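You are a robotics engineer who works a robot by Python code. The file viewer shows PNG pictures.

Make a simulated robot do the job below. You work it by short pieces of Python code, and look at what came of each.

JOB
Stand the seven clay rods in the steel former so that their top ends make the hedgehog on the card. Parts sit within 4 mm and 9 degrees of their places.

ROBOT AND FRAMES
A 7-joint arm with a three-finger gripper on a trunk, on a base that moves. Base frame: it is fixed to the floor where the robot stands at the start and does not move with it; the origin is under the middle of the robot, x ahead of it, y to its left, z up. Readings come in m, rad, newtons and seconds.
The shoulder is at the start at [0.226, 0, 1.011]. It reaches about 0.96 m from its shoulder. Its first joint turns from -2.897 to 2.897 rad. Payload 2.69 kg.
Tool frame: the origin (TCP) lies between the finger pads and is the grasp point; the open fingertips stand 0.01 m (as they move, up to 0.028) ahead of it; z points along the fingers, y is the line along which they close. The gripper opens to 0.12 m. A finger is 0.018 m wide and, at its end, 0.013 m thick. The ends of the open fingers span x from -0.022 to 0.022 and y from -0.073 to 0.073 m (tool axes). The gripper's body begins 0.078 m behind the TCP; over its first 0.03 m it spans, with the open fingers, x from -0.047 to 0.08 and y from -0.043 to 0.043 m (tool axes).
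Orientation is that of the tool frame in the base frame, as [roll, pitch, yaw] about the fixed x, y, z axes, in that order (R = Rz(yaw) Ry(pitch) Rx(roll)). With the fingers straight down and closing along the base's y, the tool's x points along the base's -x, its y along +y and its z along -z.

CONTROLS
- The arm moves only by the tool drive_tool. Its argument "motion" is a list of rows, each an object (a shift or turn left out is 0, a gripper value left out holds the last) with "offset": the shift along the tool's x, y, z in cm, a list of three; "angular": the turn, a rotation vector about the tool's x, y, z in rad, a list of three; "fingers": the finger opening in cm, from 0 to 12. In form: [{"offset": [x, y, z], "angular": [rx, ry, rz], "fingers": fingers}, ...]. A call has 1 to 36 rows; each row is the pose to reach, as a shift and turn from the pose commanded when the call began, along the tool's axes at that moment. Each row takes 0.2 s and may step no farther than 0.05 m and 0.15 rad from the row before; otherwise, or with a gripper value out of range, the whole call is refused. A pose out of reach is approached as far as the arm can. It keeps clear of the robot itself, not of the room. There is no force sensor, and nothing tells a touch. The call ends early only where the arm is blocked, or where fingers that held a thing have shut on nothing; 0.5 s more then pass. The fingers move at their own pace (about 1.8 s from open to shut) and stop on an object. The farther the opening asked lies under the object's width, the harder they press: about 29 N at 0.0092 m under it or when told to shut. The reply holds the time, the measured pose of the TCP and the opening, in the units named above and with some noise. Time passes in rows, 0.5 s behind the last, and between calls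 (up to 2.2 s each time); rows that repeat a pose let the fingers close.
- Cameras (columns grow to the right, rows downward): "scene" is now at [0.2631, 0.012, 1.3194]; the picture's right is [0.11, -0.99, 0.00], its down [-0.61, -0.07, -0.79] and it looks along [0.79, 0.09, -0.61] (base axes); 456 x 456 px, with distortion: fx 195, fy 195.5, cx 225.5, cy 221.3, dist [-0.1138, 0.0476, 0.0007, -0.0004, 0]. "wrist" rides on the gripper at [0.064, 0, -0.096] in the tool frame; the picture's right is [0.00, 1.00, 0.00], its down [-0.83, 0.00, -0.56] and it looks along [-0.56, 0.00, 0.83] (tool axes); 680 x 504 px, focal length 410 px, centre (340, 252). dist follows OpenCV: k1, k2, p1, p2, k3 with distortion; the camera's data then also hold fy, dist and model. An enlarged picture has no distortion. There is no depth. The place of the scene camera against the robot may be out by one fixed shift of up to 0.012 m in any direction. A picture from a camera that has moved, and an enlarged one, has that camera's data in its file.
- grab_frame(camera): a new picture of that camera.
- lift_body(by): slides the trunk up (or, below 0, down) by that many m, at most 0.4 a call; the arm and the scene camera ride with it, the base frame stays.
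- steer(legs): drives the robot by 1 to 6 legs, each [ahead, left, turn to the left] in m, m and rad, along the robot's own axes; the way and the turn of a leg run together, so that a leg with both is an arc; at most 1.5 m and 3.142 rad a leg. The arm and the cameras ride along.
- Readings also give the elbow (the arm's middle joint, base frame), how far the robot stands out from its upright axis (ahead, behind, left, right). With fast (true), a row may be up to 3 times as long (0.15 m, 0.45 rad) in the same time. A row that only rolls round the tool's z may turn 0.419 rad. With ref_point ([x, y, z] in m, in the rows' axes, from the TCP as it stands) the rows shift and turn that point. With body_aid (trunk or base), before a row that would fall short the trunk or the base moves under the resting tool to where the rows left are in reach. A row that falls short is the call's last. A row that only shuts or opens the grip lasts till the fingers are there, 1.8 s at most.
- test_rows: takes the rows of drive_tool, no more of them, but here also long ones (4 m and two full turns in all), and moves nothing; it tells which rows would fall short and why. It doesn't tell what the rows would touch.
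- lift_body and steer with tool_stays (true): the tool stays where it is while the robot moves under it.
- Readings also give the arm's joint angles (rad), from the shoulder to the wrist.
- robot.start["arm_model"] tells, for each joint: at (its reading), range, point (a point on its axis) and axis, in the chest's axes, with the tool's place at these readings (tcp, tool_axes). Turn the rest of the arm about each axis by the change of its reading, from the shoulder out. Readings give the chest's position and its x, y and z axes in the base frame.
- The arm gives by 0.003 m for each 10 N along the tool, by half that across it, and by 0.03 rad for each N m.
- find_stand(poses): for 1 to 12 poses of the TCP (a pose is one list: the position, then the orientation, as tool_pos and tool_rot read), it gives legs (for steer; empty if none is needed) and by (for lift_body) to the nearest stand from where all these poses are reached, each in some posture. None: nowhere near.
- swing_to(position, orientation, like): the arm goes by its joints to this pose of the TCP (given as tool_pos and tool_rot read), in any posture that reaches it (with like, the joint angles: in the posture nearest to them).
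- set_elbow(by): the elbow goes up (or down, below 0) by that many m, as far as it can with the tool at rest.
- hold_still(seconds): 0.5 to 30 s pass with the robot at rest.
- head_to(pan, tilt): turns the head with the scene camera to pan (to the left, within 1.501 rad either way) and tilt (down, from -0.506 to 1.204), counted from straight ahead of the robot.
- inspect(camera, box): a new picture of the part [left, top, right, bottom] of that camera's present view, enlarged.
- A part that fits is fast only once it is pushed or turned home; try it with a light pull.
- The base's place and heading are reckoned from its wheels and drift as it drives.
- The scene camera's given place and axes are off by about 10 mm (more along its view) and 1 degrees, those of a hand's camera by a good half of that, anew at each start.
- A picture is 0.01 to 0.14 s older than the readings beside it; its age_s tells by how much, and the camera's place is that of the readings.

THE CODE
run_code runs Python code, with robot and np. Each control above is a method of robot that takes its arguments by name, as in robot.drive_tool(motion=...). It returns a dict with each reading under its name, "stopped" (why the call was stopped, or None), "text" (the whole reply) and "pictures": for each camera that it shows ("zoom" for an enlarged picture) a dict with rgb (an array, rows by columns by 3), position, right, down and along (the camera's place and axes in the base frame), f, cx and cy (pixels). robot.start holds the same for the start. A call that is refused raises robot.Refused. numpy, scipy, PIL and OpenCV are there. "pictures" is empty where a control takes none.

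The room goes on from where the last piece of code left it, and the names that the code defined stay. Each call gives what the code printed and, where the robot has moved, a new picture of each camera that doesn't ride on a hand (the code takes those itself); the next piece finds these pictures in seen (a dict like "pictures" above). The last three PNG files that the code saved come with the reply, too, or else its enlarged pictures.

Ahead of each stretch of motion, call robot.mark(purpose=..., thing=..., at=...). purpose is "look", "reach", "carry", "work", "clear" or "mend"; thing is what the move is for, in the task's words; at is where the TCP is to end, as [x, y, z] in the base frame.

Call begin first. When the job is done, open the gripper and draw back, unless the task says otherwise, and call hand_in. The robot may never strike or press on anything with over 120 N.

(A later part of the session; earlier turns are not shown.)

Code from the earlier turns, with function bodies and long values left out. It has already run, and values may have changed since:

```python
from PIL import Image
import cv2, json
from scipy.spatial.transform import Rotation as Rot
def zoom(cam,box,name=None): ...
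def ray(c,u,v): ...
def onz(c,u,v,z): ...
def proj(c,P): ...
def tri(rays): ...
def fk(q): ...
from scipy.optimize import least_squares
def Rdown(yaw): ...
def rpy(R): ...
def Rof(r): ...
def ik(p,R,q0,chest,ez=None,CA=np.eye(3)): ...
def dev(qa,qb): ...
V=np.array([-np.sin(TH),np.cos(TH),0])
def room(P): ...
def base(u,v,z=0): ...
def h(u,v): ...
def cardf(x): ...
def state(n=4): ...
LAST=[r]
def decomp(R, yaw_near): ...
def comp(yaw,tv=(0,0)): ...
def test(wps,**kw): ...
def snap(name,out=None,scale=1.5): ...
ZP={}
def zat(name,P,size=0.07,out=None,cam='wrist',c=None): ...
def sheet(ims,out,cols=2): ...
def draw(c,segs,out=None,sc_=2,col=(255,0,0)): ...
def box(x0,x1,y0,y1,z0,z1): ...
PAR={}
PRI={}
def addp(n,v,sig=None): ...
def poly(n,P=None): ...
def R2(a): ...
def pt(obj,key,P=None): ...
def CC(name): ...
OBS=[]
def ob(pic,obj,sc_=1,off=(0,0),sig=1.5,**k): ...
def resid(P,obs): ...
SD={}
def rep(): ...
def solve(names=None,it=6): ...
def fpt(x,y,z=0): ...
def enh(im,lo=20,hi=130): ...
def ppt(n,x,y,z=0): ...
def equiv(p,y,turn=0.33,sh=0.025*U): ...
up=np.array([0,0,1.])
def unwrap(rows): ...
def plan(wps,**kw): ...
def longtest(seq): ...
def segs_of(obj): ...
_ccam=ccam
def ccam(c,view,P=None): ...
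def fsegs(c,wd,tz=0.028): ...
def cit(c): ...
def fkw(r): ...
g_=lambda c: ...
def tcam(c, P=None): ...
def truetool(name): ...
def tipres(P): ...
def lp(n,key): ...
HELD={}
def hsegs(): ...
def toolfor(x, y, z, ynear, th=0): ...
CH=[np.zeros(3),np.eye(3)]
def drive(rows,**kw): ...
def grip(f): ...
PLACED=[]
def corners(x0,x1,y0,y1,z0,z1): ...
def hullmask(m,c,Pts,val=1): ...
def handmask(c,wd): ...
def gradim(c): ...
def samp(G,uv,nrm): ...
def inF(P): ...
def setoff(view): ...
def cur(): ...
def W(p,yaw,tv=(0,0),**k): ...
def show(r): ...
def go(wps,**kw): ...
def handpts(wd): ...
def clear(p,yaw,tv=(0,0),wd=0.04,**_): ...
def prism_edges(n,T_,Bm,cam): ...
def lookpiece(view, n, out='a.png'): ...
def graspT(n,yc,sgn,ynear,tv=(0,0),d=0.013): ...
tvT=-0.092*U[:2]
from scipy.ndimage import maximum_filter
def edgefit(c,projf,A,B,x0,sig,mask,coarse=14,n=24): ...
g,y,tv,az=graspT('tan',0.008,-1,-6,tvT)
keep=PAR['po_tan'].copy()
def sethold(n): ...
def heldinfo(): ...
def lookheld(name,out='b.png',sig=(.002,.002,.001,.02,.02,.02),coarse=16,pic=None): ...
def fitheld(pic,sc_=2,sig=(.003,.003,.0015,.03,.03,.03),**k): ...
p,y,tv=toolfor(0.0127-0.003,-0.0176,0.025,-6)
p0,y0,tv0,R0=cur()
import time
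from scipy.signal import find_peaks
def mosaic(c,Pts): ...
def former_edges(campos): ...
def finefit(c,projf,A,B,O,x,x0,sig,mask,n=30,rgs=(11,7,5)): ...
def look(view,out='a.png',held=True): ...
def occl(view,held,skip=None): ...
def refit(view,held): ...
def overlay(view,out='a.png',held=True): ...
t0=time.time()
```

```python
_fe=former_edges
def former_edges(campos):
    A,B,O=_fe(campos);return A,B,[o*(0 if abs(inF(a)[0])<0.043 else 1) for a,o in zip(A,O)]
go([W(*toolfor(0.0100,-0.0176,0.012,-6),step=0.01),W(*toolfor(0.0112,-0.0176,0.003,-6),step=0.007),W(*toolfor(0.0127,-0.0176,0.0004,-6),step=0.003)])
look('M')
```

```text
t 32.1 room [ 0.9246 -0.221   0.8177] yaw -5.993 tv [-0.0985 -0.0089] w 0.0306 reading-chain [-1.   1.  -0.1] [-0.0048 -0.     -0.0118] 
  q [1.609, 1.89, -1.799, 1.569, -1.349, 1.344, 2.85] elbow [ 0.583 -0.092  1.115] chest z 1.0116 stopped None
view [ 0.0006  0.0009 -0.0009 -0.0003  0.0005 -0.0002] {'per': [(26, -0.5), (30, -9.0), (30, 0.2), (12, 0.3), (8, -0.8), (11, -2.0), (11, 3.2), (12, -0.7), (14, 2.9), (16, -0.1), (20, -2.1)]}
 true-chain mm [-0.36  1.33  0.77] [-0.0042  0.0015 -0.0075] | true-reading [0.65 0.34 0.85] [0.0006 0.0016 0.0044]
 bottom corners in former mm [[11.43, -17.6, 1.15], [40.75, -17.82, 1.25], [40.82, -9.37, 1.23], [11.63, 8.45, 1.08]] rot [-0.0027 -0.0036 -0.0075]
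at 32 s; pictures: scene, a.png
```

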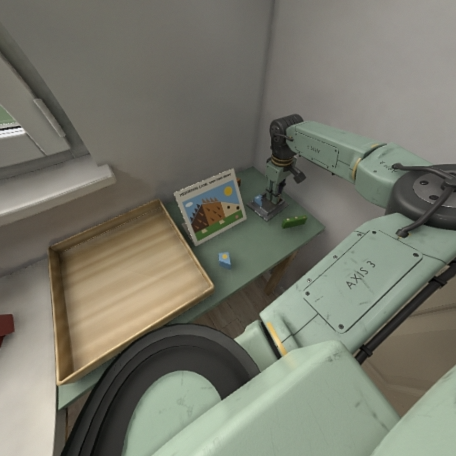

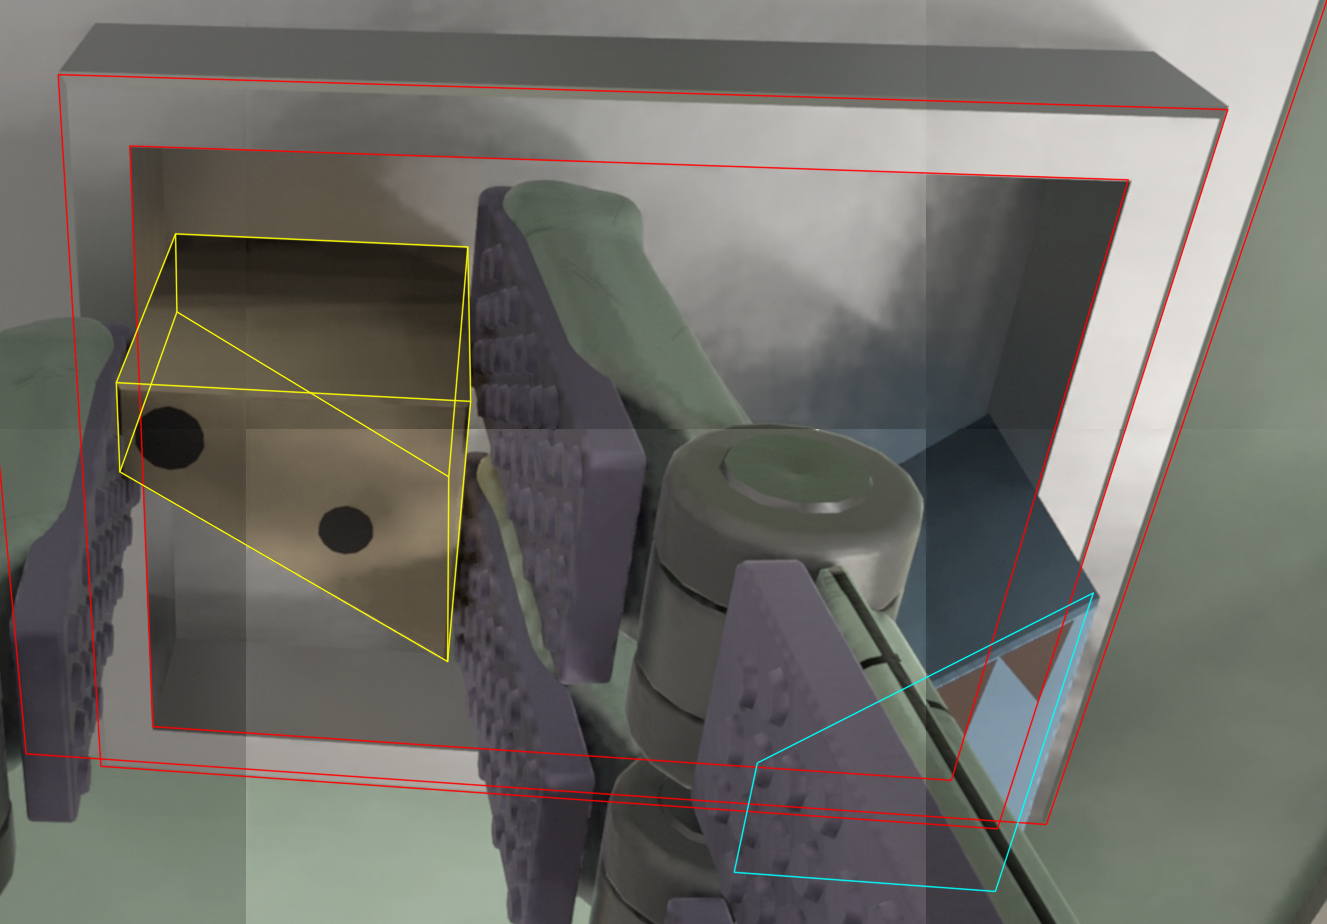

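```python
go([W(*toolfor(0.0129,-0.0176,0.0005,-6),step=0.003)])
look('N')
cc=CC('N_former');cc['rgb']=(255*(cc['rgb']/255.)**0.7).astype(np.uint8)
im=draw(cc,[np.array([pt('former',k+c) for c in ('FL','FR','BR','BL','FL')]) for k in ('ob','ib')]+segs_of('cloud#f'),sc_=1)
print(im.shape);uv=proj(cc,pt('former','otFR'))[0].astype(int);x0,y0=max(0,uv[0]-100),max(0,uv[1]-100);print(x0,y0);Image.fromarray(im[y0:y0+950,x0:x0+1360]).save('b.png')
```

```text
t 32.8 room [ 0.9246 -0.2212  0.8178] yaw -5.993 tv [-0.0985 -0.0089] w 0.0306 reading-chain [-1.3  0.8 -0.3] [-0.0011 -0.0021 -0.0039] 
  q [1.609, 1.887, -1.799, 1.562, -1.346, 1.346, 2.836] elbow [ 0.583 -0.092  1.119] chest z 1.0116 stopped None
view [ 0.0001  0.0013  0.     -0.0004  0.      0.0004] {'per': [(24, -0.4), (30, -8.5), (30, 0.3), (14, 0.2), (8, -0.2), (10, -2.1), (11, 4.1), (12, -1.4), (14, 3.2), (17, 0.1), (21, -1.4)]}
 true-chain mm [-0.19  0.73  0.64] [ 0.0023 -0.0002  0.0027] | true-reading [ 1.07 -0.05  0.93] [0.0034 0.0018 0.0066]
 bottom corners in former mm [[12.07, -17.57, 1.16], [41.39, -17.49, 1.09], [41.37, -9.03, 1.1], [12.0, 8.49, 1.18]] rot [0.0009 0.0022 0.0027]
(1008, 2040, 3)
401 42
at 33 s; pictures: scene, a.png, b.png
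```

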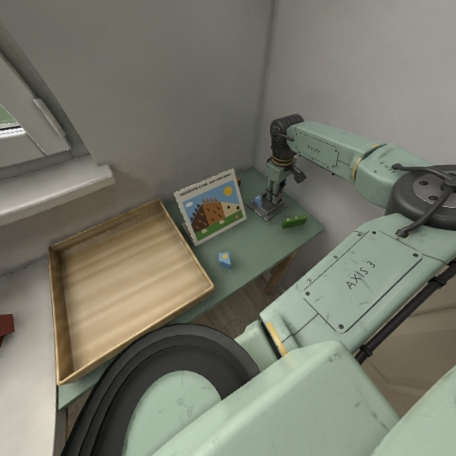

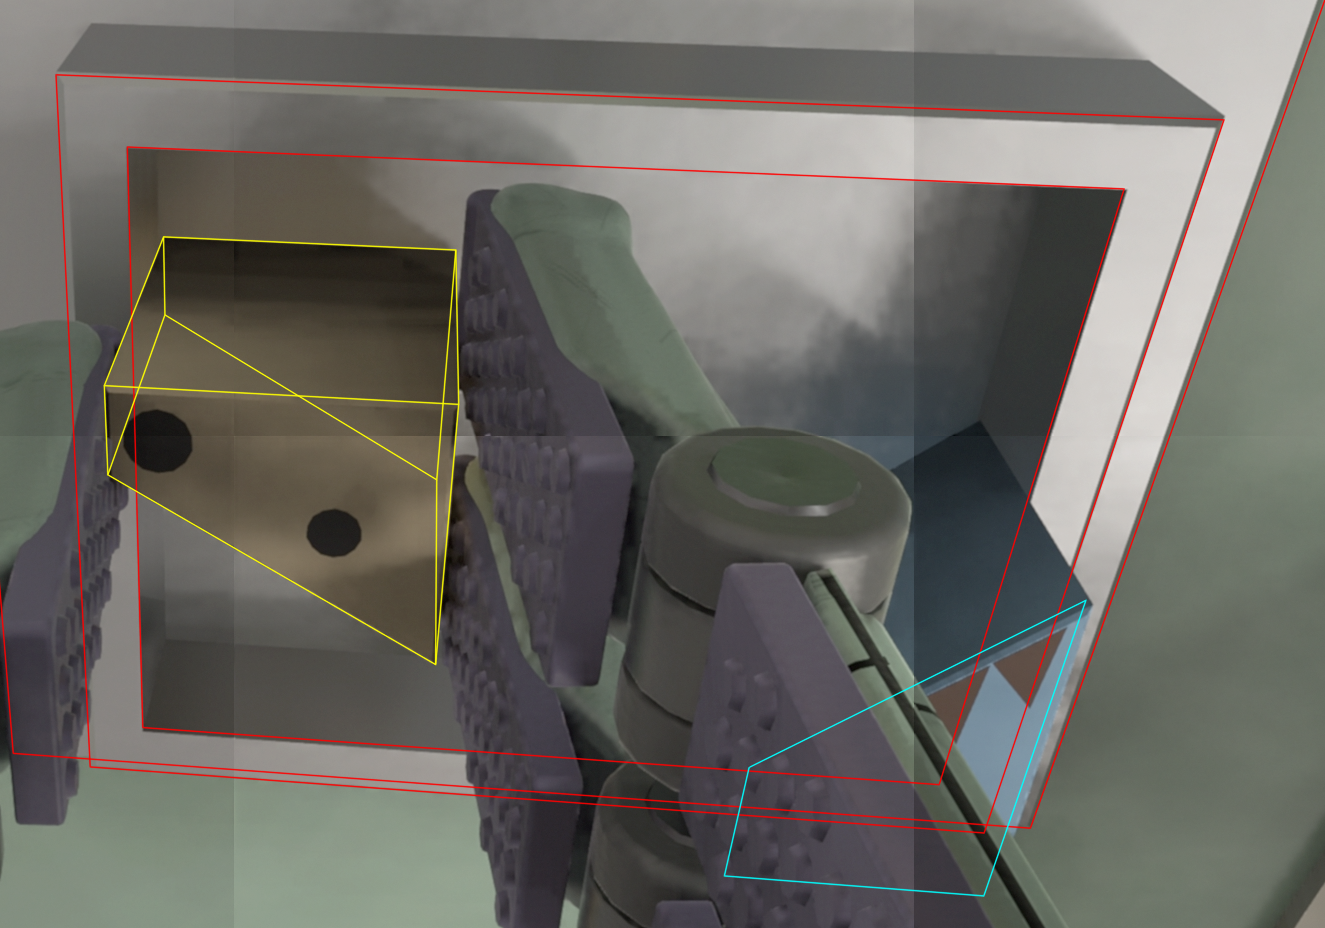

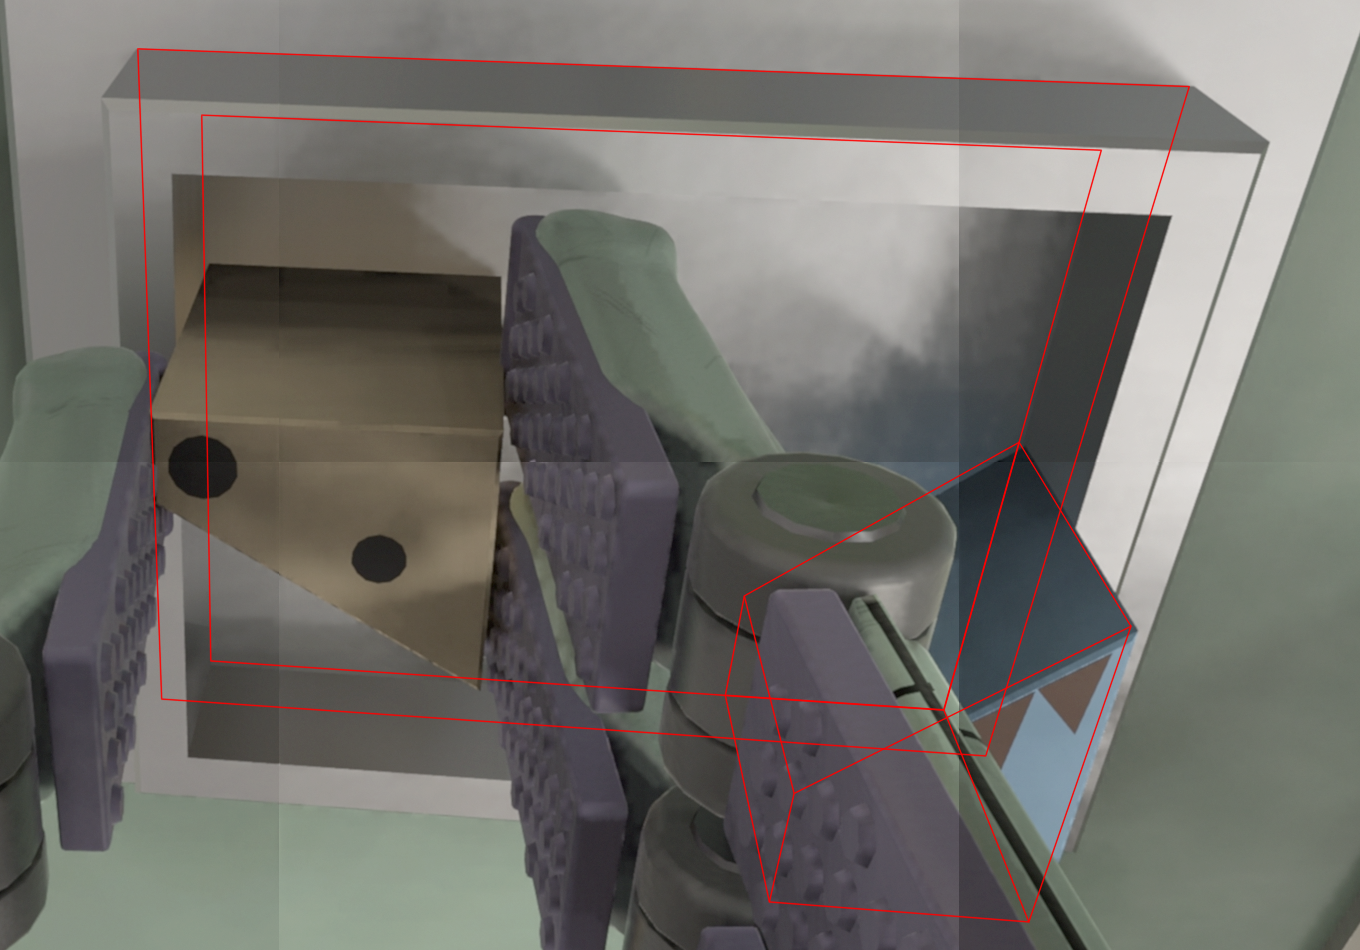

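```python
ob('N_former','former',off=(-401,-42),sig=0.8,itFR=(173,174),itFL=(1172,216),itBR=(189,757),otFR=(103,97),otFL=(1269,142),otBR=(141,792),obFR=(136,49),obFL=(1194,86),ibBR=(210,665))
for n in PAR:
    if n.startswith('sh_'): PRI[n]=(PRI[n][0],np.ones(3)*0.0003)
PRI['fs']=(np.array([.084,.064,.006,.0135,.007,.018]),np.array([.001,.001,.001,.002,.002,.002]))
PRI['po_cloud#f']=(PAR['po_cloud#f'].copy(),np.array([.003,.003,.005]))
ob('N_former','cloud#f',off=(-401,-42),sig=0.8,tA=(1138,630),bA=(1025,447))
SAVE={k:v.copy() for k,v in PAR.items()}
used=lambda:[n for n in PAR if not n.startswith('v_') or any(o[0].split('_')[0]==n[2:] for o in OBS)]
solve(used())
for n in PAR:
    if n[:2] in('sh','fs','wc','z','ti') or n=='v_N': print(n,(PAR[n]*1000).round(2),(SD[n]*1000).round(2))
print(inF(pt('cloud#f','tA')),PAR['po_former'])
print([ (o[2],(e*o[4]).round(1).tolist()) for o,e in zip(OBS,resid(PAR,OBS)) if o[0]=='N_former'])
```

```text
rms 0.8089455597085449 4
  out ('D_former', 'former', 'itFL') [-0.1998 -2.5642]
  out ('D_former', 'former', 'ptFL') [1.1849 2.5609]
  out ('N_former', 'former', 'itFL') [-0.6135 -2.9351]
  out ('N_former', 'former', 'itBR') [ 0.07   -2.0279]
  out ('N_former', 'former', 'otFR') [-1.3287  3.1137]
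  out ('N_former', 'former', 'otFL') [2.5432 1.5326]
  out ('N_former', 'former', 'otBR') [-4.808   2.5763]
wc [ -3.81  -0.49 -11.89   0.68  -5.7   -7.84] [0.33 0.42 0.96 1.54 2.06 2.16]
z [760.06  34.61] [1.1  0.11]
sh_cloud [24.53 33.87 13.5 ] [0.1  0.12 0.1 ]
sh_mid [28.06 13.45 22.21] [0.2  0.22 0.25]
sh_sun [29.14 22.47 39.87] [0.2  0.18 0.22]
sh_dark [24.26 14.48 34.96] [0.21 0.21 0.19]
sh_orange [28.39 35.12 26.22] [0.19 0.18 0.19]
sh_tan [29.45 26.14  8.5 ] [0.16 0.15 0.18]
sh_green [83.26 13.37 13.15] [0.2  0.13 0.19]
fs [84.23 64.28  6.07 13.45  7.23 17.54] [0.21 0.18 0.04 0.1  0.19 0.1 ]
tip [59.73 10.27] [0.36 0.65]
tip2 [21.14 27.75] [0.18 0.59]
v_N [-0.36  1.04  0.12  1.32  0.04  1.67] [0.63 0.6  0.54 1.96 1.96 1.64]
[-0.0425 -0.0016  0.0346] [ 0.9489 -0.043  -1.2824]
[('itFR', [0.3, -1.5]), ('itFL', [-0.6, -2.9]), ('itBR', [0.1, -2.0]), ('otFR', [-1.3, 3.1]), ('otFL', [2.5, 1.5]), ('otBR', [-4.8, 2.6]), ('obFR', [1.4, 0.5]), ('obFL', [-1.1, -0.1]), ('ibBR', [1.2, -0.7]), ('tA', [0.3, 0.6]), ('bA', [-0.3, -0.6])]
at 33 s; pictures: none, as the robot has not moved
```

```python
addp('ch',[0.0006],[0.0003]);_pt=pt
def pt(obj,key,P=None):
    o=_pt(obj,key,P)
    if obj=='former' and key[:2] in('ot','pt'): o[2]-=(P or PAR)['ch'][0]
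    return o
OBS[:]=[o for o in OBS if o[:3]!=('N_former','former','otBR')]
solve(used());HT=PAR['z'][1]
for n in PAR:
    if n[:2] in('sh','fs','wc','z','ch'): print(n,(PAR[n]*1000).round(2),(SD[n]*1000).round(2))
print(inF(pt('cloud#f','tA'))*1000,PAR['po_former'])
print([ (o[2],(e*o[4]).round(1).tolist()) for o,e in zip(OBS,resid(PAR,OBS)) if o[0]=='N_former'])
fitheld('L_h',sig=(.002,.002,.001,.02,.02,.02),tA=(980,430),tB=(386,399),tC=(392,549),tD=(942,867),bA=(975,172),bB=(485,150))
overlay('N',None);refit('N',True);setoff('N');overlay('N')
```

```text
rms 0.5510756405363835 3
  out ('S_f', 'former', 'itBL') [-1.0552 -2.3263]
wc [ -3.87  -0.37 -11.91   1.48  -5.32  -7.79] [0.33 0.42 0.96 1.55 2.06 2.16]
z [759.92  34.63] [1.1  0.11]
sh_cloud [24.54 33.9  13.51] [0.1  0.12 0.1 ]
sh_mid [28.06 13.46 22.21] [0.2  0.22 0.25]
sh_sun [29.14 22.48 39.88] [0.2  0.18 0.22]
sh_dark [24.27 14.48 34.97] [0.21 0.21 0.19]
sh_orange [28.38 35.12 26.22] [0.19 0.18 0.19]
sh_tan [29.43 26.14  8.5 ] [0.16 0.15 0.18]
sh_green [83.22 13.37 13.15] [0.2  0.13 0.19]
fs [84.13 64.18  6.15 13.42  7.56 17.76] [0.22 0.18 0.04 0.1  0.19 0.11]
ch [0.88] [0.1]
[-42.4057  -1.742   34.6306] [ 0.9489 -0.043  -1.2825]
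[('itFR', [0.1, -0.1]), ('itFL', [-0.0, -0.4]), ('itBR', [-0.8, -0.3]), ('otFR', [-0.7, 0.5]), ('otFL', [0.4, -0.2]), ('obFR', [0.7, 0.1]), ('obFL', [-0.3, 0.6]), ('ibBR', [0.7, -0.3]), ('tA', [0.5, 0.6]), ('bA', [-0.6, -0.7])]
held moved [-0.0001  0.0001  0.0002 -0.0008  0.0007 -0.0004] [ 0.2  0.1 -0.1  0.  -0.1 -0.  -0.1 -0.2  0.2 -0.  -0.1  0.1]
 held rot [-0.0977 -0.0189  0.0012] top [[8.8, 13.7, 14.4], [8.8, -15.6, 17.2], [0.3, -15.6, 17.1], [-17.3, 13.7, 13.9]]
 bottom corners in former mm [[12.17, -17.67, 0.59], [41.6, -17.57, 0.49], [41.57, -9.08, 0.47], [12.08, 8.47, 0.55]] rot [-0.0015  0.0035  0.0032]
view [-0.0001  0.0009  0.0003  0.0004 -0.0001  0.0008] {'per': [(23, 0.3), (30, -0.2), (30, 0.0), (13, -0.0), (8, 0.1), (10, -1.0), (11, 0.7), (12, -0.3), (14, -0.0), (16, 0.2), (21, -0.5)]}
 true-chain mm [-0.16 -0.33 -0.46] [-0.0001  0.0007 -0.0005] | true-reading [ 0.91 -0.38  0.47] [0.0033 0.0026 0.0061]
 bottom corners in former mm [[12.08, -17.56, 0.44], [41.51, -17.47, 0.35], [41.48, -8.97, 0.35], [12.0, 8.58, 0.43]] rot [-0.0006  0.003   0.0031]
at 33 s; pictures: a.png
```

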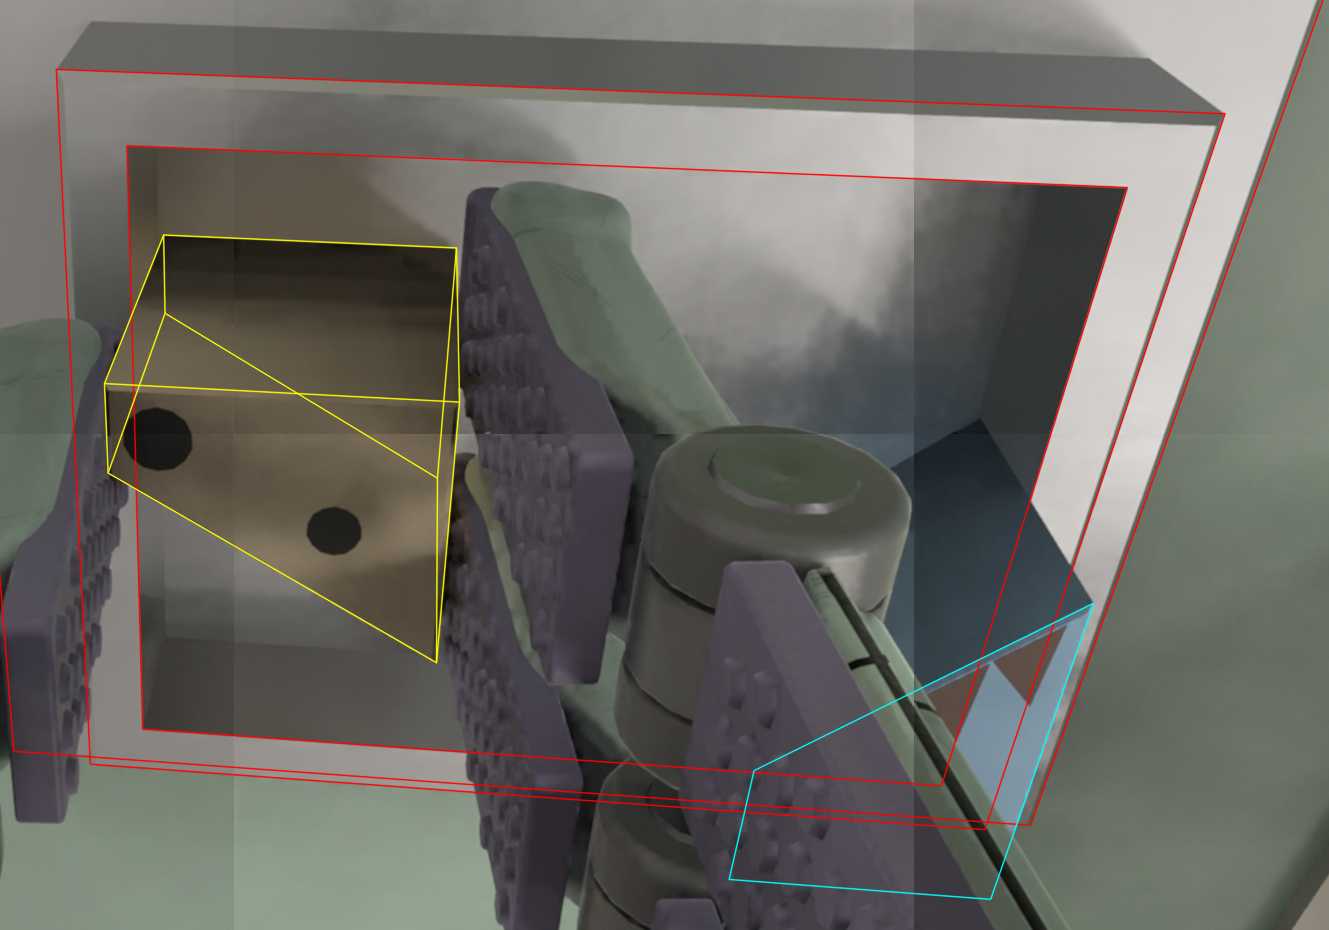

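```python
def pathclear(wp,**kw):
    rows,Y=plan(wp,**kw);cs=[clear(y[:3],y[3],y[4:6],y[6]/100) for y in Y]
    o={k:np.min([c[k] for c in cs],0).tolist() for k in cs[0]};print(len(rows),'rows; least clearance mm (right wall, back wall, card)',o);return min(min(v) for v in o.values())
def setplaced():
    n=HELD['n'];R=CH[1]@HELD['R'];o=CH[0]+CH[1]@HELD['t'];addp('po_'+n+'#f',[o[0],o[1],np.arctan2(R[1,0],R[0,0])]);PLACED.append(n+'#f')
go([W(*toolfor(0.0132,-0.0176,0.0005,-6),step=0.003)])
look('O',None);setplaced()
p0,y0,tv0,R0=cur()
robot.mark(purpose='clear',thing='head rod',at=(p0+0.03*up).tolist())
grip(3.7)
g,y,tv,az=graspT('sun',-0.011,1,-3.4);print(room(g),y)
wp=[W(p0+0.03*up,y0,tv0,step=0.02),W(base(0.875,-0.15,0.875),y0+0.7,f=4.2),W(base(0.845,0.01,0.865),y-0.4),W(g+0.027*up,y,f=4.6)]
assert pathclear(wp)>15
robot.mark(purpose='reach',thing='sky rod with the sun',at=g.tolist())
go(wp)
lookpiece('P','sun')
```

```text
t 33.5 room [ 0.9243 -0.2218  0.8181] yaw -5.994 tv [-0.0991 -0.0098] w 0.0306 reading-chain [ 0.1 -0.3 -1.4] [ 0.003  0.001 -0.002] 
  q [1.607, 1.887, -1.798, 1.559, -1.342, 1.347, 2.831] elbow [ 0.584 -0.095  1.114] chest z 1.0115 stopped None
view [ 0.0003  0.0001  0.0011  0.0001  0.0006 -0.0007] {'per': [(23, 0.3), (30, -0.2), (30, 0.1), (16, 0.2), (8, 0.0), (11, -0.5), (11, 0.7), (11, -0.2), (14, 0.0), (16, 0.3), (22, -1.3)]}
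 true-chain mm [-0.03  0.3   0.01] [0.0027 0.0018 0.0016] | true-reading [-0.14  0.63  1.38] [-0.0003  0.0008  0.0036]
 bottom corners in former mm [[12.77, -17.61, 0.56], [42.2, -17.57, 0.47], [42.19, -9.07, 0.46], [12.73, 8.53, 0.53]] rot [-0.0009  0.0031  0.0016]
t 34.1 room [ 0.9243 -0.2215  0.8181] yaw -5.992 tv [-0.0964 -0.0081] w 0.0367 reading-chain [-0.7 -2.7 -1.5] [ 0.0003 -0.0008 -0.0036] 
  q [1.607, 1.883, -1.799, 1.553, -1.344, 1.346, 2.829] elbow [ 0.585 -0.098  1.112] chest z 1.0115 stopped None
[0.8269 0.0637 0.8096] -3.42028820650411
22 rows; least clearance mm (right wall, back wall, card) {'body': [53, 184, 79], 'cam': [77, 251, 87], 'fing': [53, 211, 54], 'wrist': [54, 175, 130]}
t 39.1 room [0.8269 0.0637 0.8366] yaw -3.420 tv [0. 0.] w 0.0448 reading-chain [ 2.2 -0.8 -4.3] [-0.0066 -0.0064 -0.0043] 
  q [1.852, 1.765, -1.44, 2.466, -1.356, 1.501, 0.981] elbow [ 0.499 -0.089  1.086] chest z 1.0111 stopped None
rod moved by [0.0003 0.0007 0.0009 0.0048] {'n': 96, 'of': 98, 'rms': 0.51, 'shift': [0.0, 0.0], 'per': [14, 12, 14, 14, 14, 14, 14]}
 true-chain mm [ 1.58 -1.25 -3.31] [-0.007  -0.0055 -0.0003] | true-reading [-0.6  -0.44  0.94] [-0.0003  0.0009  0.004 ]
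at 39 s; pictures: scene, a.png
```

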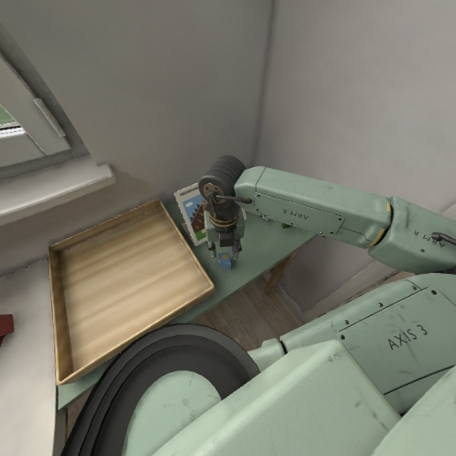

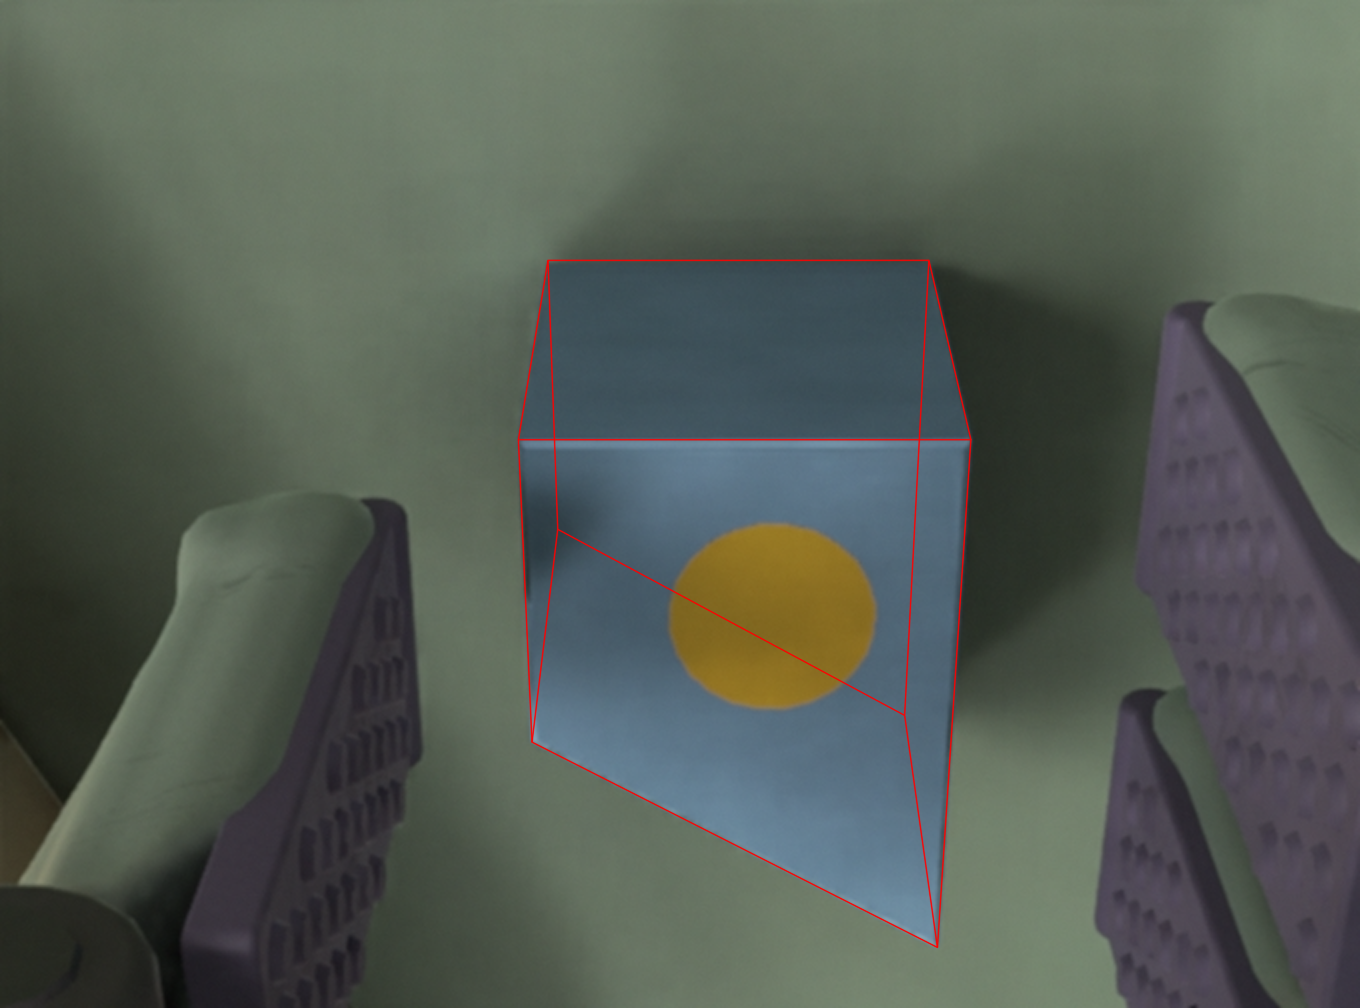

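```python
g,y,tv,az=graspT('sun',-0.011,1,-3.4,d=0.012)
go([W(g,y,tv,f=3.6,step=0.014)])
r=grip(2.4);assert 0.028<r['gripper_width']<0.031
sethold('sun');lookheld('Q_h',None)
p,y,tv=toolfor(0.012,0.035,0.041,-2.85);p0,y0,tv0,R0=cur()
wp=[W(p0+0.025*up,y0,tv0,step=0.025),W(base(0.85,-0.06,0.865),y0+0.25),W(base(0.91,-0.185,0.868),y-0.05),W(p,y,tv,step=0.03)]
assert pathclear(wp)>15
robot.mark(purpose='carry',thing='sky rod with the sun',at=toolfor(0.0127,0.032,0,-2.85)[0].tolist())
go(wp)
lookheld('R_h',sig=(.001,.001,.0005,.01,.01,.01));look('R')
```

```text
t 40.2 room [0.8273 0.0643 0.8106] yaw -3.416 tv [0. 0.] w 0.0357 reading-chain [ 0.3 -0.5 -0.2] [ 0.0059  0.0004 -0.0081] 
  q [1.847, 1.74, -1.506, 2.475, -1.412, 1.473, 0.986] elbow [ 0.504 -0.093  1.074] chest z 1.0112 stopped None
t 40.7 room [0.8273 0.0643 0.8106] yaw -3.416 tv [0. 0.] w 0.0299 reading-chain [ 0.2 -0.4 -0.1] [ 0.0057 -0.0006 -0.0081] 
  q [1.847, 1.74, -1.506, 2.475, -1.412, 1.473, 0.986] elbow [ 0.504 -0.093  1.074] chest z 1.0111 stopped None
held moved [-0.0003 -0.0001  0.0001 -0.008  -0.0047  0.0005] {'n': 84, 'of': 98, 'rms': 0.54, 'shift': [-1.0, 2.0], 'per': [14, 7, 14, 14, 10, 11, 14]}
 held rot [-0.008  -0.0047  0.0005] top [[-11.7, -14.8, 16.1], [-29.1, 14.4, 15.8], [10.7, 14.4, 16.0], [10.8, -14.8, 16.3]]
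11 rows; least clearance mm (right wall, back wall, card) {'body': [47, 153, 76], 'cam': [87, 124, 65], 'fing': [59, 175, 56], 'wrist': [34, 146, 159]}
t 43.4 room [ 0.9569 -0.2191  0.8592] yaw -2.853 tv [ 0.009  -0.0023] w 0.0299 reading-chain [-2.3 -1.1 -1.2] [ 0.0046  0.0042 -0.0038] 
  q [1.527, 1.695, -1.506, 1.368, -1.449, 1.662, -0.358] elbow [ 0.612 -0.106  1.058] chest z 1.011 stopped None
held moved [-0.     -0.      0.0001 -0.0001 -0.0004 -0.0003] {'n': 84, 'of': 98, 'rms': 0.67, 'shift': [0.0, 0.0], 'per': [13, 8, 14, 14, 10, 11, 14]}
 held rot [-0.008  -0.0051  0.0003] top [[-11.8, -14.8, 16.3], [-29.2, 14.4, 16.0], [10.7, 14.4, 16.2], [10.7, -14.8, 16.4]]
view [-0.0007 -0.0003 -0.0005 -0.     -0.0005  0.    ] {'per': [(3, 3.0), (2, 0.3), (2, 0.6), (7, -0.0), (22, 0.0), (30, -9.7), (27, 0.0), (5, 0.5), (8, 0.8), (30, -0.5)]}
 true-chain mm [-1.74 -1.   -1.12] [0.0047 0.0031 0.0028] | true-reading [0.57 0.13 0.07] [ 0.     -0.0011  0.0066]
 bottom corners in former mm [[12.22, 10.39, 39.84], [41.41, -6.92, 39.72], [41.29, 32.96, 39.64], [12.15, 32.87, 39.8]] rot [-0.002   0.0053  0.0031]
at 43 s; pictures: scene, b.png, a.png
```

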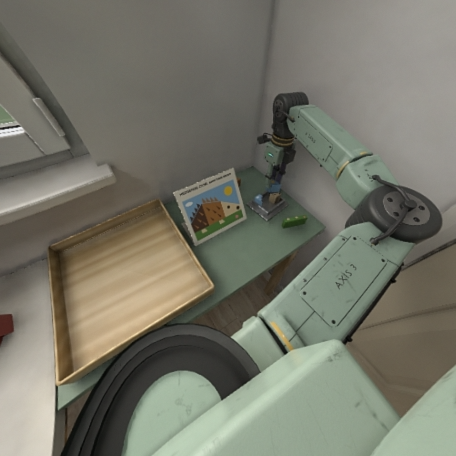

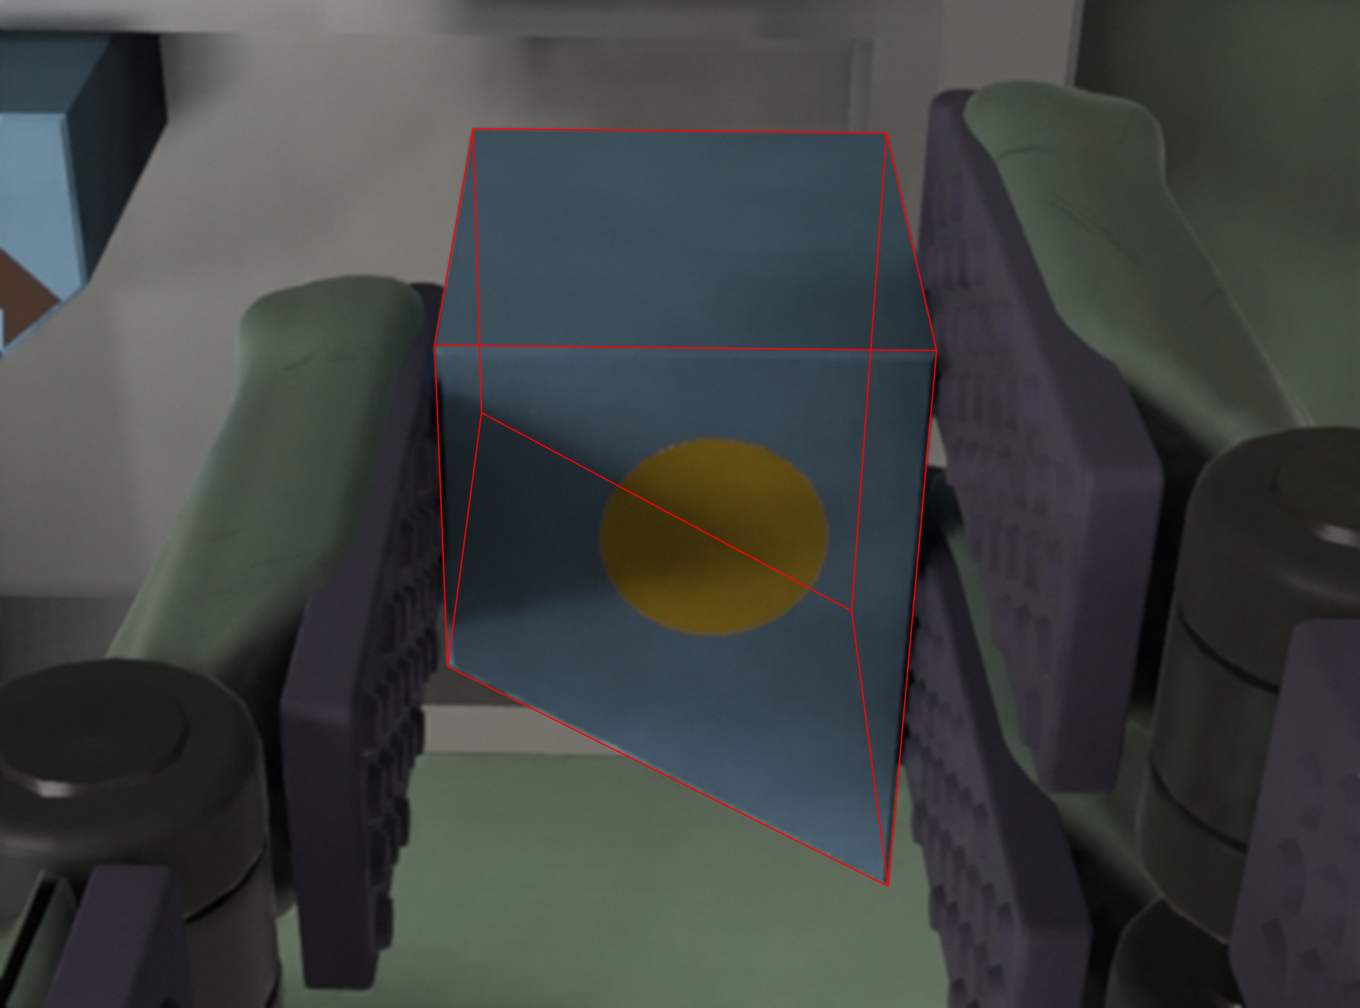

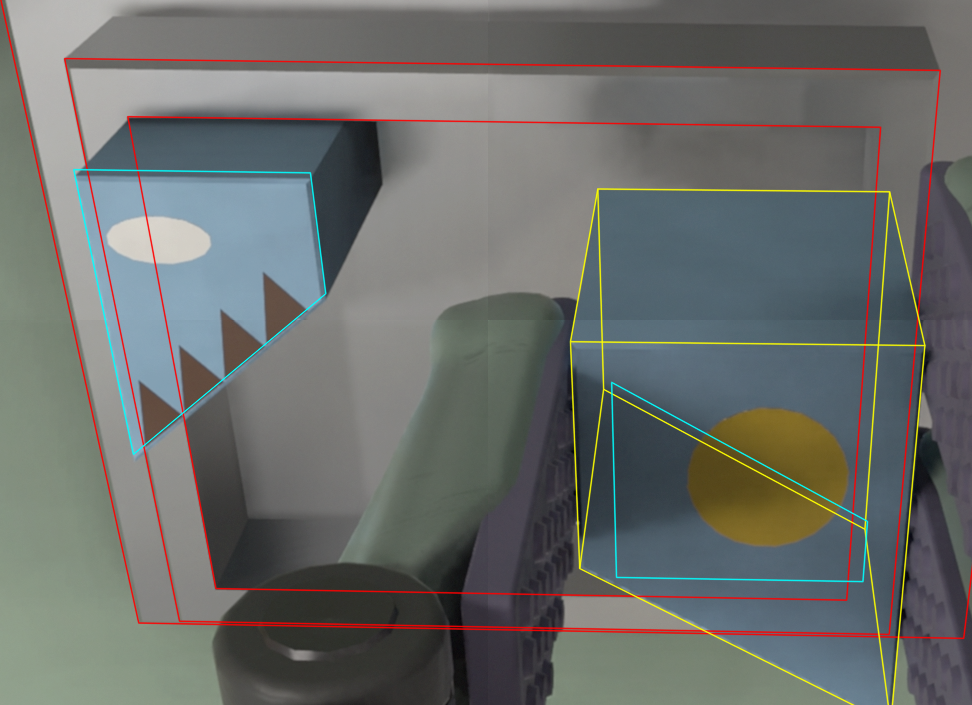

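```python
def sceneF(out,name='S_now'):
    c=robot.grab_frame(camera='scene')['pictures']['scene'];uv=proj(ccam(c,'Sx'),fpt(0,0,0.025))[0];z=zoom('scene',[uv[0]-38,uv[1]-38,uv[0]+38,uv[1]+38]);ZP[name]=z
    Image.fromarray(z['rgb'][98:358,98:358]).resize((910,910),Image.LANCZOS).save(out)
go([W(*toolfor(0.0124,0.0337,0.035,-2.85),step=0.008),W(*toolfor(0.0124,0.0335,0.027,-2.85),step=0.008),W(*toolfor(0.0122,0.0314,0.0203,-2.85),step=0.005)])
look('T');sceneF('b.png')
```

```text
t 44.6 room [ 0.9534 -0.2197  0.8386] yaw -2.853 tv [ 0.0091 -0.0026] w 0.0299 reading-chain [1.  0.6 0.6] [ 0.0025 -0.0065 -0.0085] 
  q [1.539, 1.67, -1.524, 1.395, -1.471, 1.627, -0.339] elbow [ 0.612 -0.109  1.047] chest z 1.011 stopped None
view [-0.0007 -0.0006 -0.0004  0.0001 -0.0005  0.0004] {'per': [(9, 0.7), (11, -0.0), (5, -0.5), (11, 0.2), (30, -0.1), (29, 0.3), (4, -0.0), (7, 0.2), (15, -0.9)]}
 true-chain mm [1.17 0.48 0.42] [ 0.0012 -0.0047 -0.0077] | true-reading [ 0.21 -0.1  -0.15] [-0.0013  0.0018  0.0008]
 bottom corners in former mm [[11.99, 10.54, 20.66], [40.99, -7.09, 20.58], [41.3, 32.79, 20.77], [12.16, 33.02, 20.77]] rot [ 0.0049 -0.0002 -0.0077]
at 45 s; pictures: scene, a.png, b.png
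```

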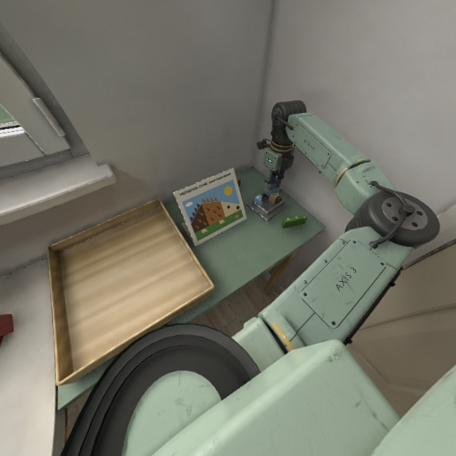

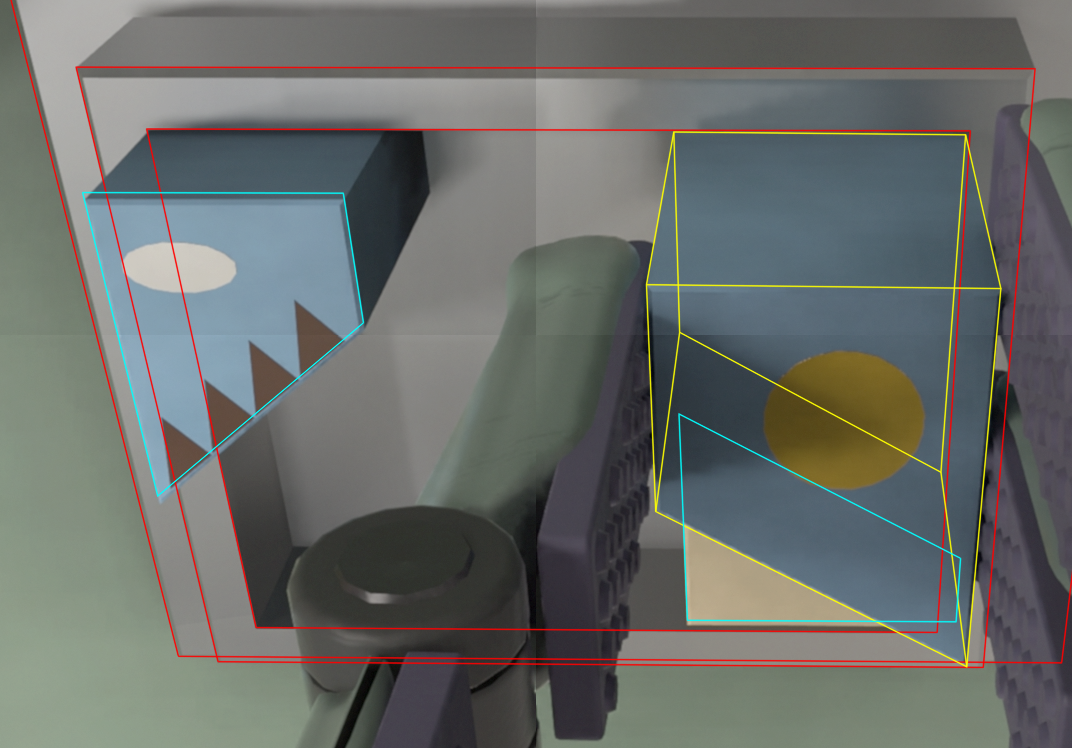

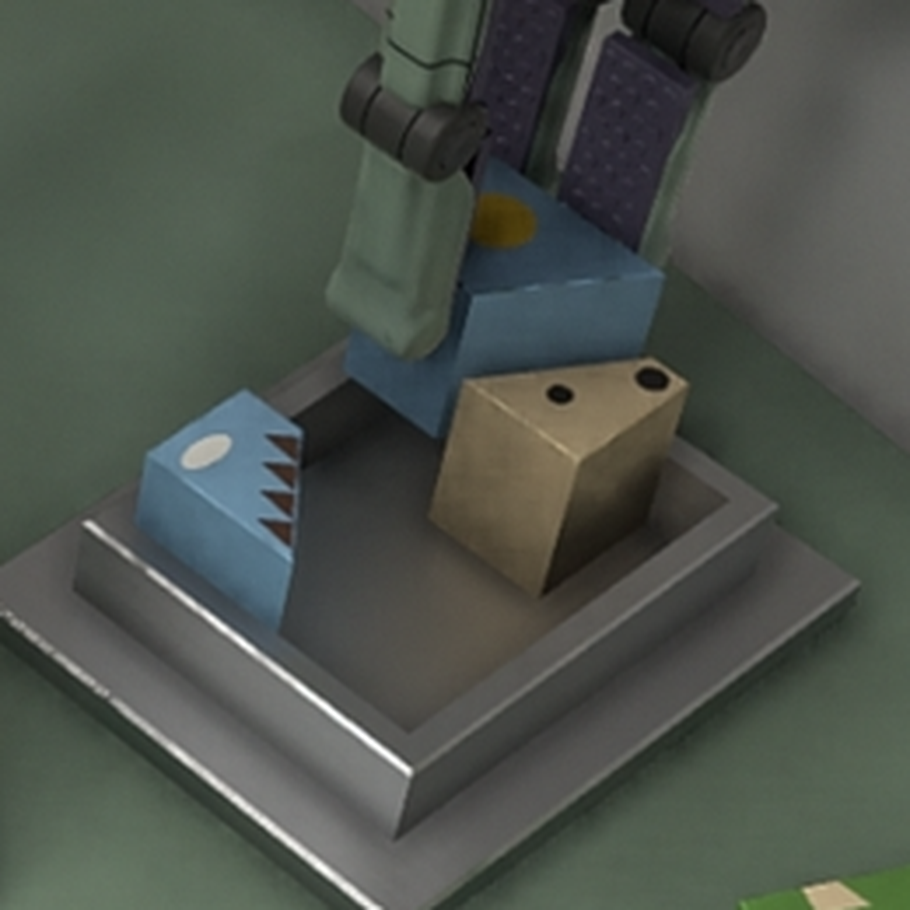

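```python
go([W(*toolfor(0.0121,0.0312,0.0193,-2.85),step=0.003)])
look('U')
```

```text
t 45.1 room [ 0.9532 -0.2197  0.8376] yaw -2.853 tv [ 0.0091 -0.0026] w 0.0299 reading-chain [-1.3  0.1 -0.8] [-0.0046  0.0071 -0.0045] 
  q [1.536, 1.672, -1.529, 1.393, -1.473, 1.634, -0.347] elbow [ 0.611 -0.107  1.046] chest z 1.0109 stopped None
view [-0.0005  0.     -0.0001 -0.     -0.0008  0.001 ] {'per': [(10, 0.3), (6, -0.2), (21, 0.2), (30, -0.3), (29, 0.2), (5, 0.0), (10, 0.3), (17, -1.2)]}
 true-chain mm [-0.01  0.06  0.28] [-0.0046  0.0065  0.0033] | true-reading [ 1.32 -0.08  1.11] [ 0.     -0.0005  0.0079]
 bottom corners in former mm [[12.21, 8.3, 19.64], [41.4, -9.01, 19.84], [41.27, 30.87, 19.54], [12.13, 30.78, 19.47]] rot [-0.0076 -0.0026  0.0033]
at 45 s; pictures: scene, a.png
```

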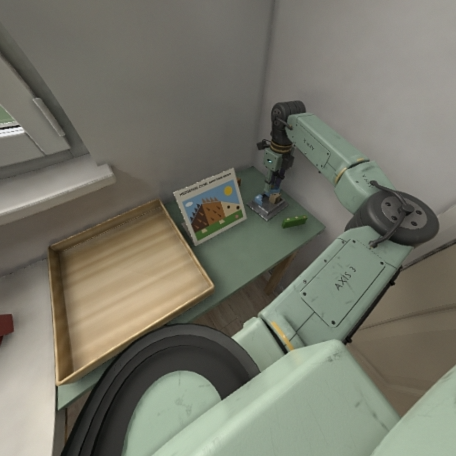

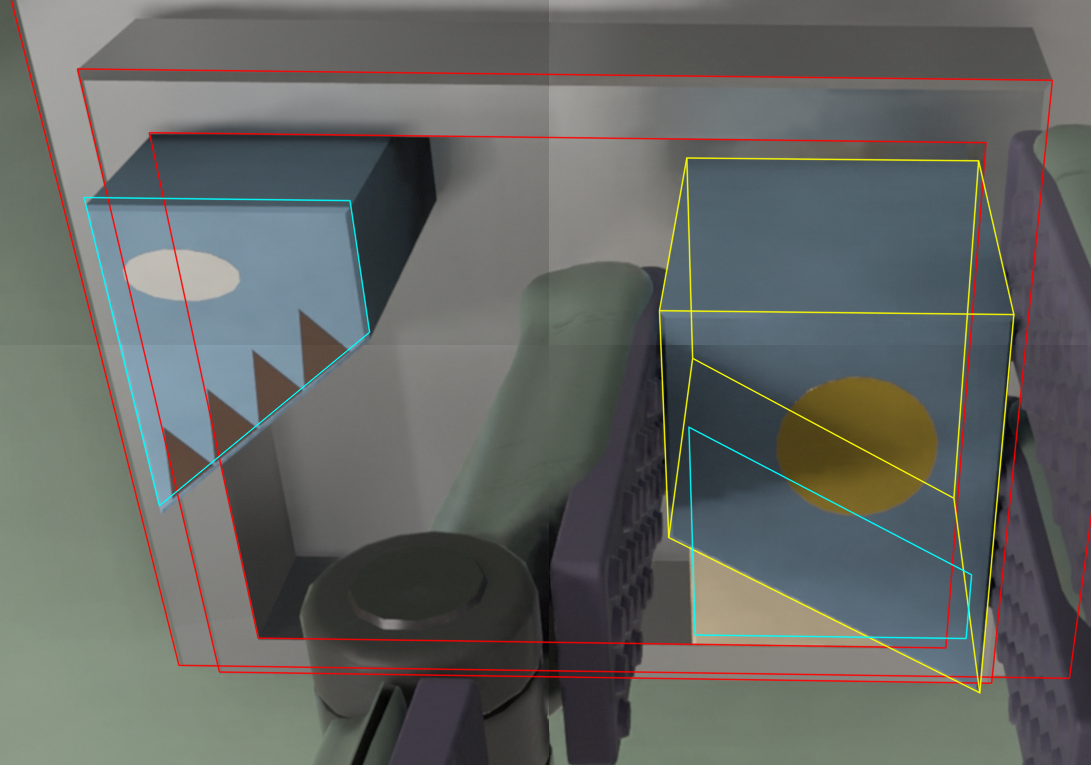

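```python
def shiftto(x,y,z,**k):
    # translation only: bring the held piece's bottom centroid to where origin (x,y,z) would put it
    n=HELD['n'];m=np.r_[poly(n).mean(0),0];p0,y0,tv0,R0=cur()
    return W(p0+fpt(x+m[0],y+m[1],z)-(p0+R0@(HELD['R']@m+HELD['t'])),y0,tv0,**k)
go([shiftto(0.0120,0.0310,0.0125,step=0.004)])
look('V')
```

```text
t 46.0 room [ 0.9533 -0.2194  0.8308] yaw -2.850 tv [0.0045 0.004 ] w 0.0299 reading-chain [-2.2 -0.6 -1.5] [ 0.0007  0.0018 -0.0059] 
  q [1.539, 1.663, -1.538, 1.4, -1.48, 1.623, -0.344] elbow [ 0.611 -0.107  1.044] chest z 1.011 stopped None
view [-0.0002 -0.0004 -0.0008  0.0001 -0.0005  0.0002] {'per': [(12, 0.5), (5, -0.9), (10, 0.2), (30, -0.2), (29, 0.3), (4, 0.1), (8, 0.4), (16, -1.1)]}
 true-chain mm [-1.1   0.07 -0.47] [ 0.0011  0.0003 -0.0019] | true-reading [1.13 0.72 1.02] [ 0.0004 -0.0014  0.004 ]
 bottom corners in former mm [[11.56, 7.47, 12.06], [40.73, -9.89, 12.24], [40.67, 29.99, 11.94], [11.53, 29.95, 11.89]] rot [-0.0076 -0.0014  0.0014]
at 46 s; pictures: scene, a.png
```

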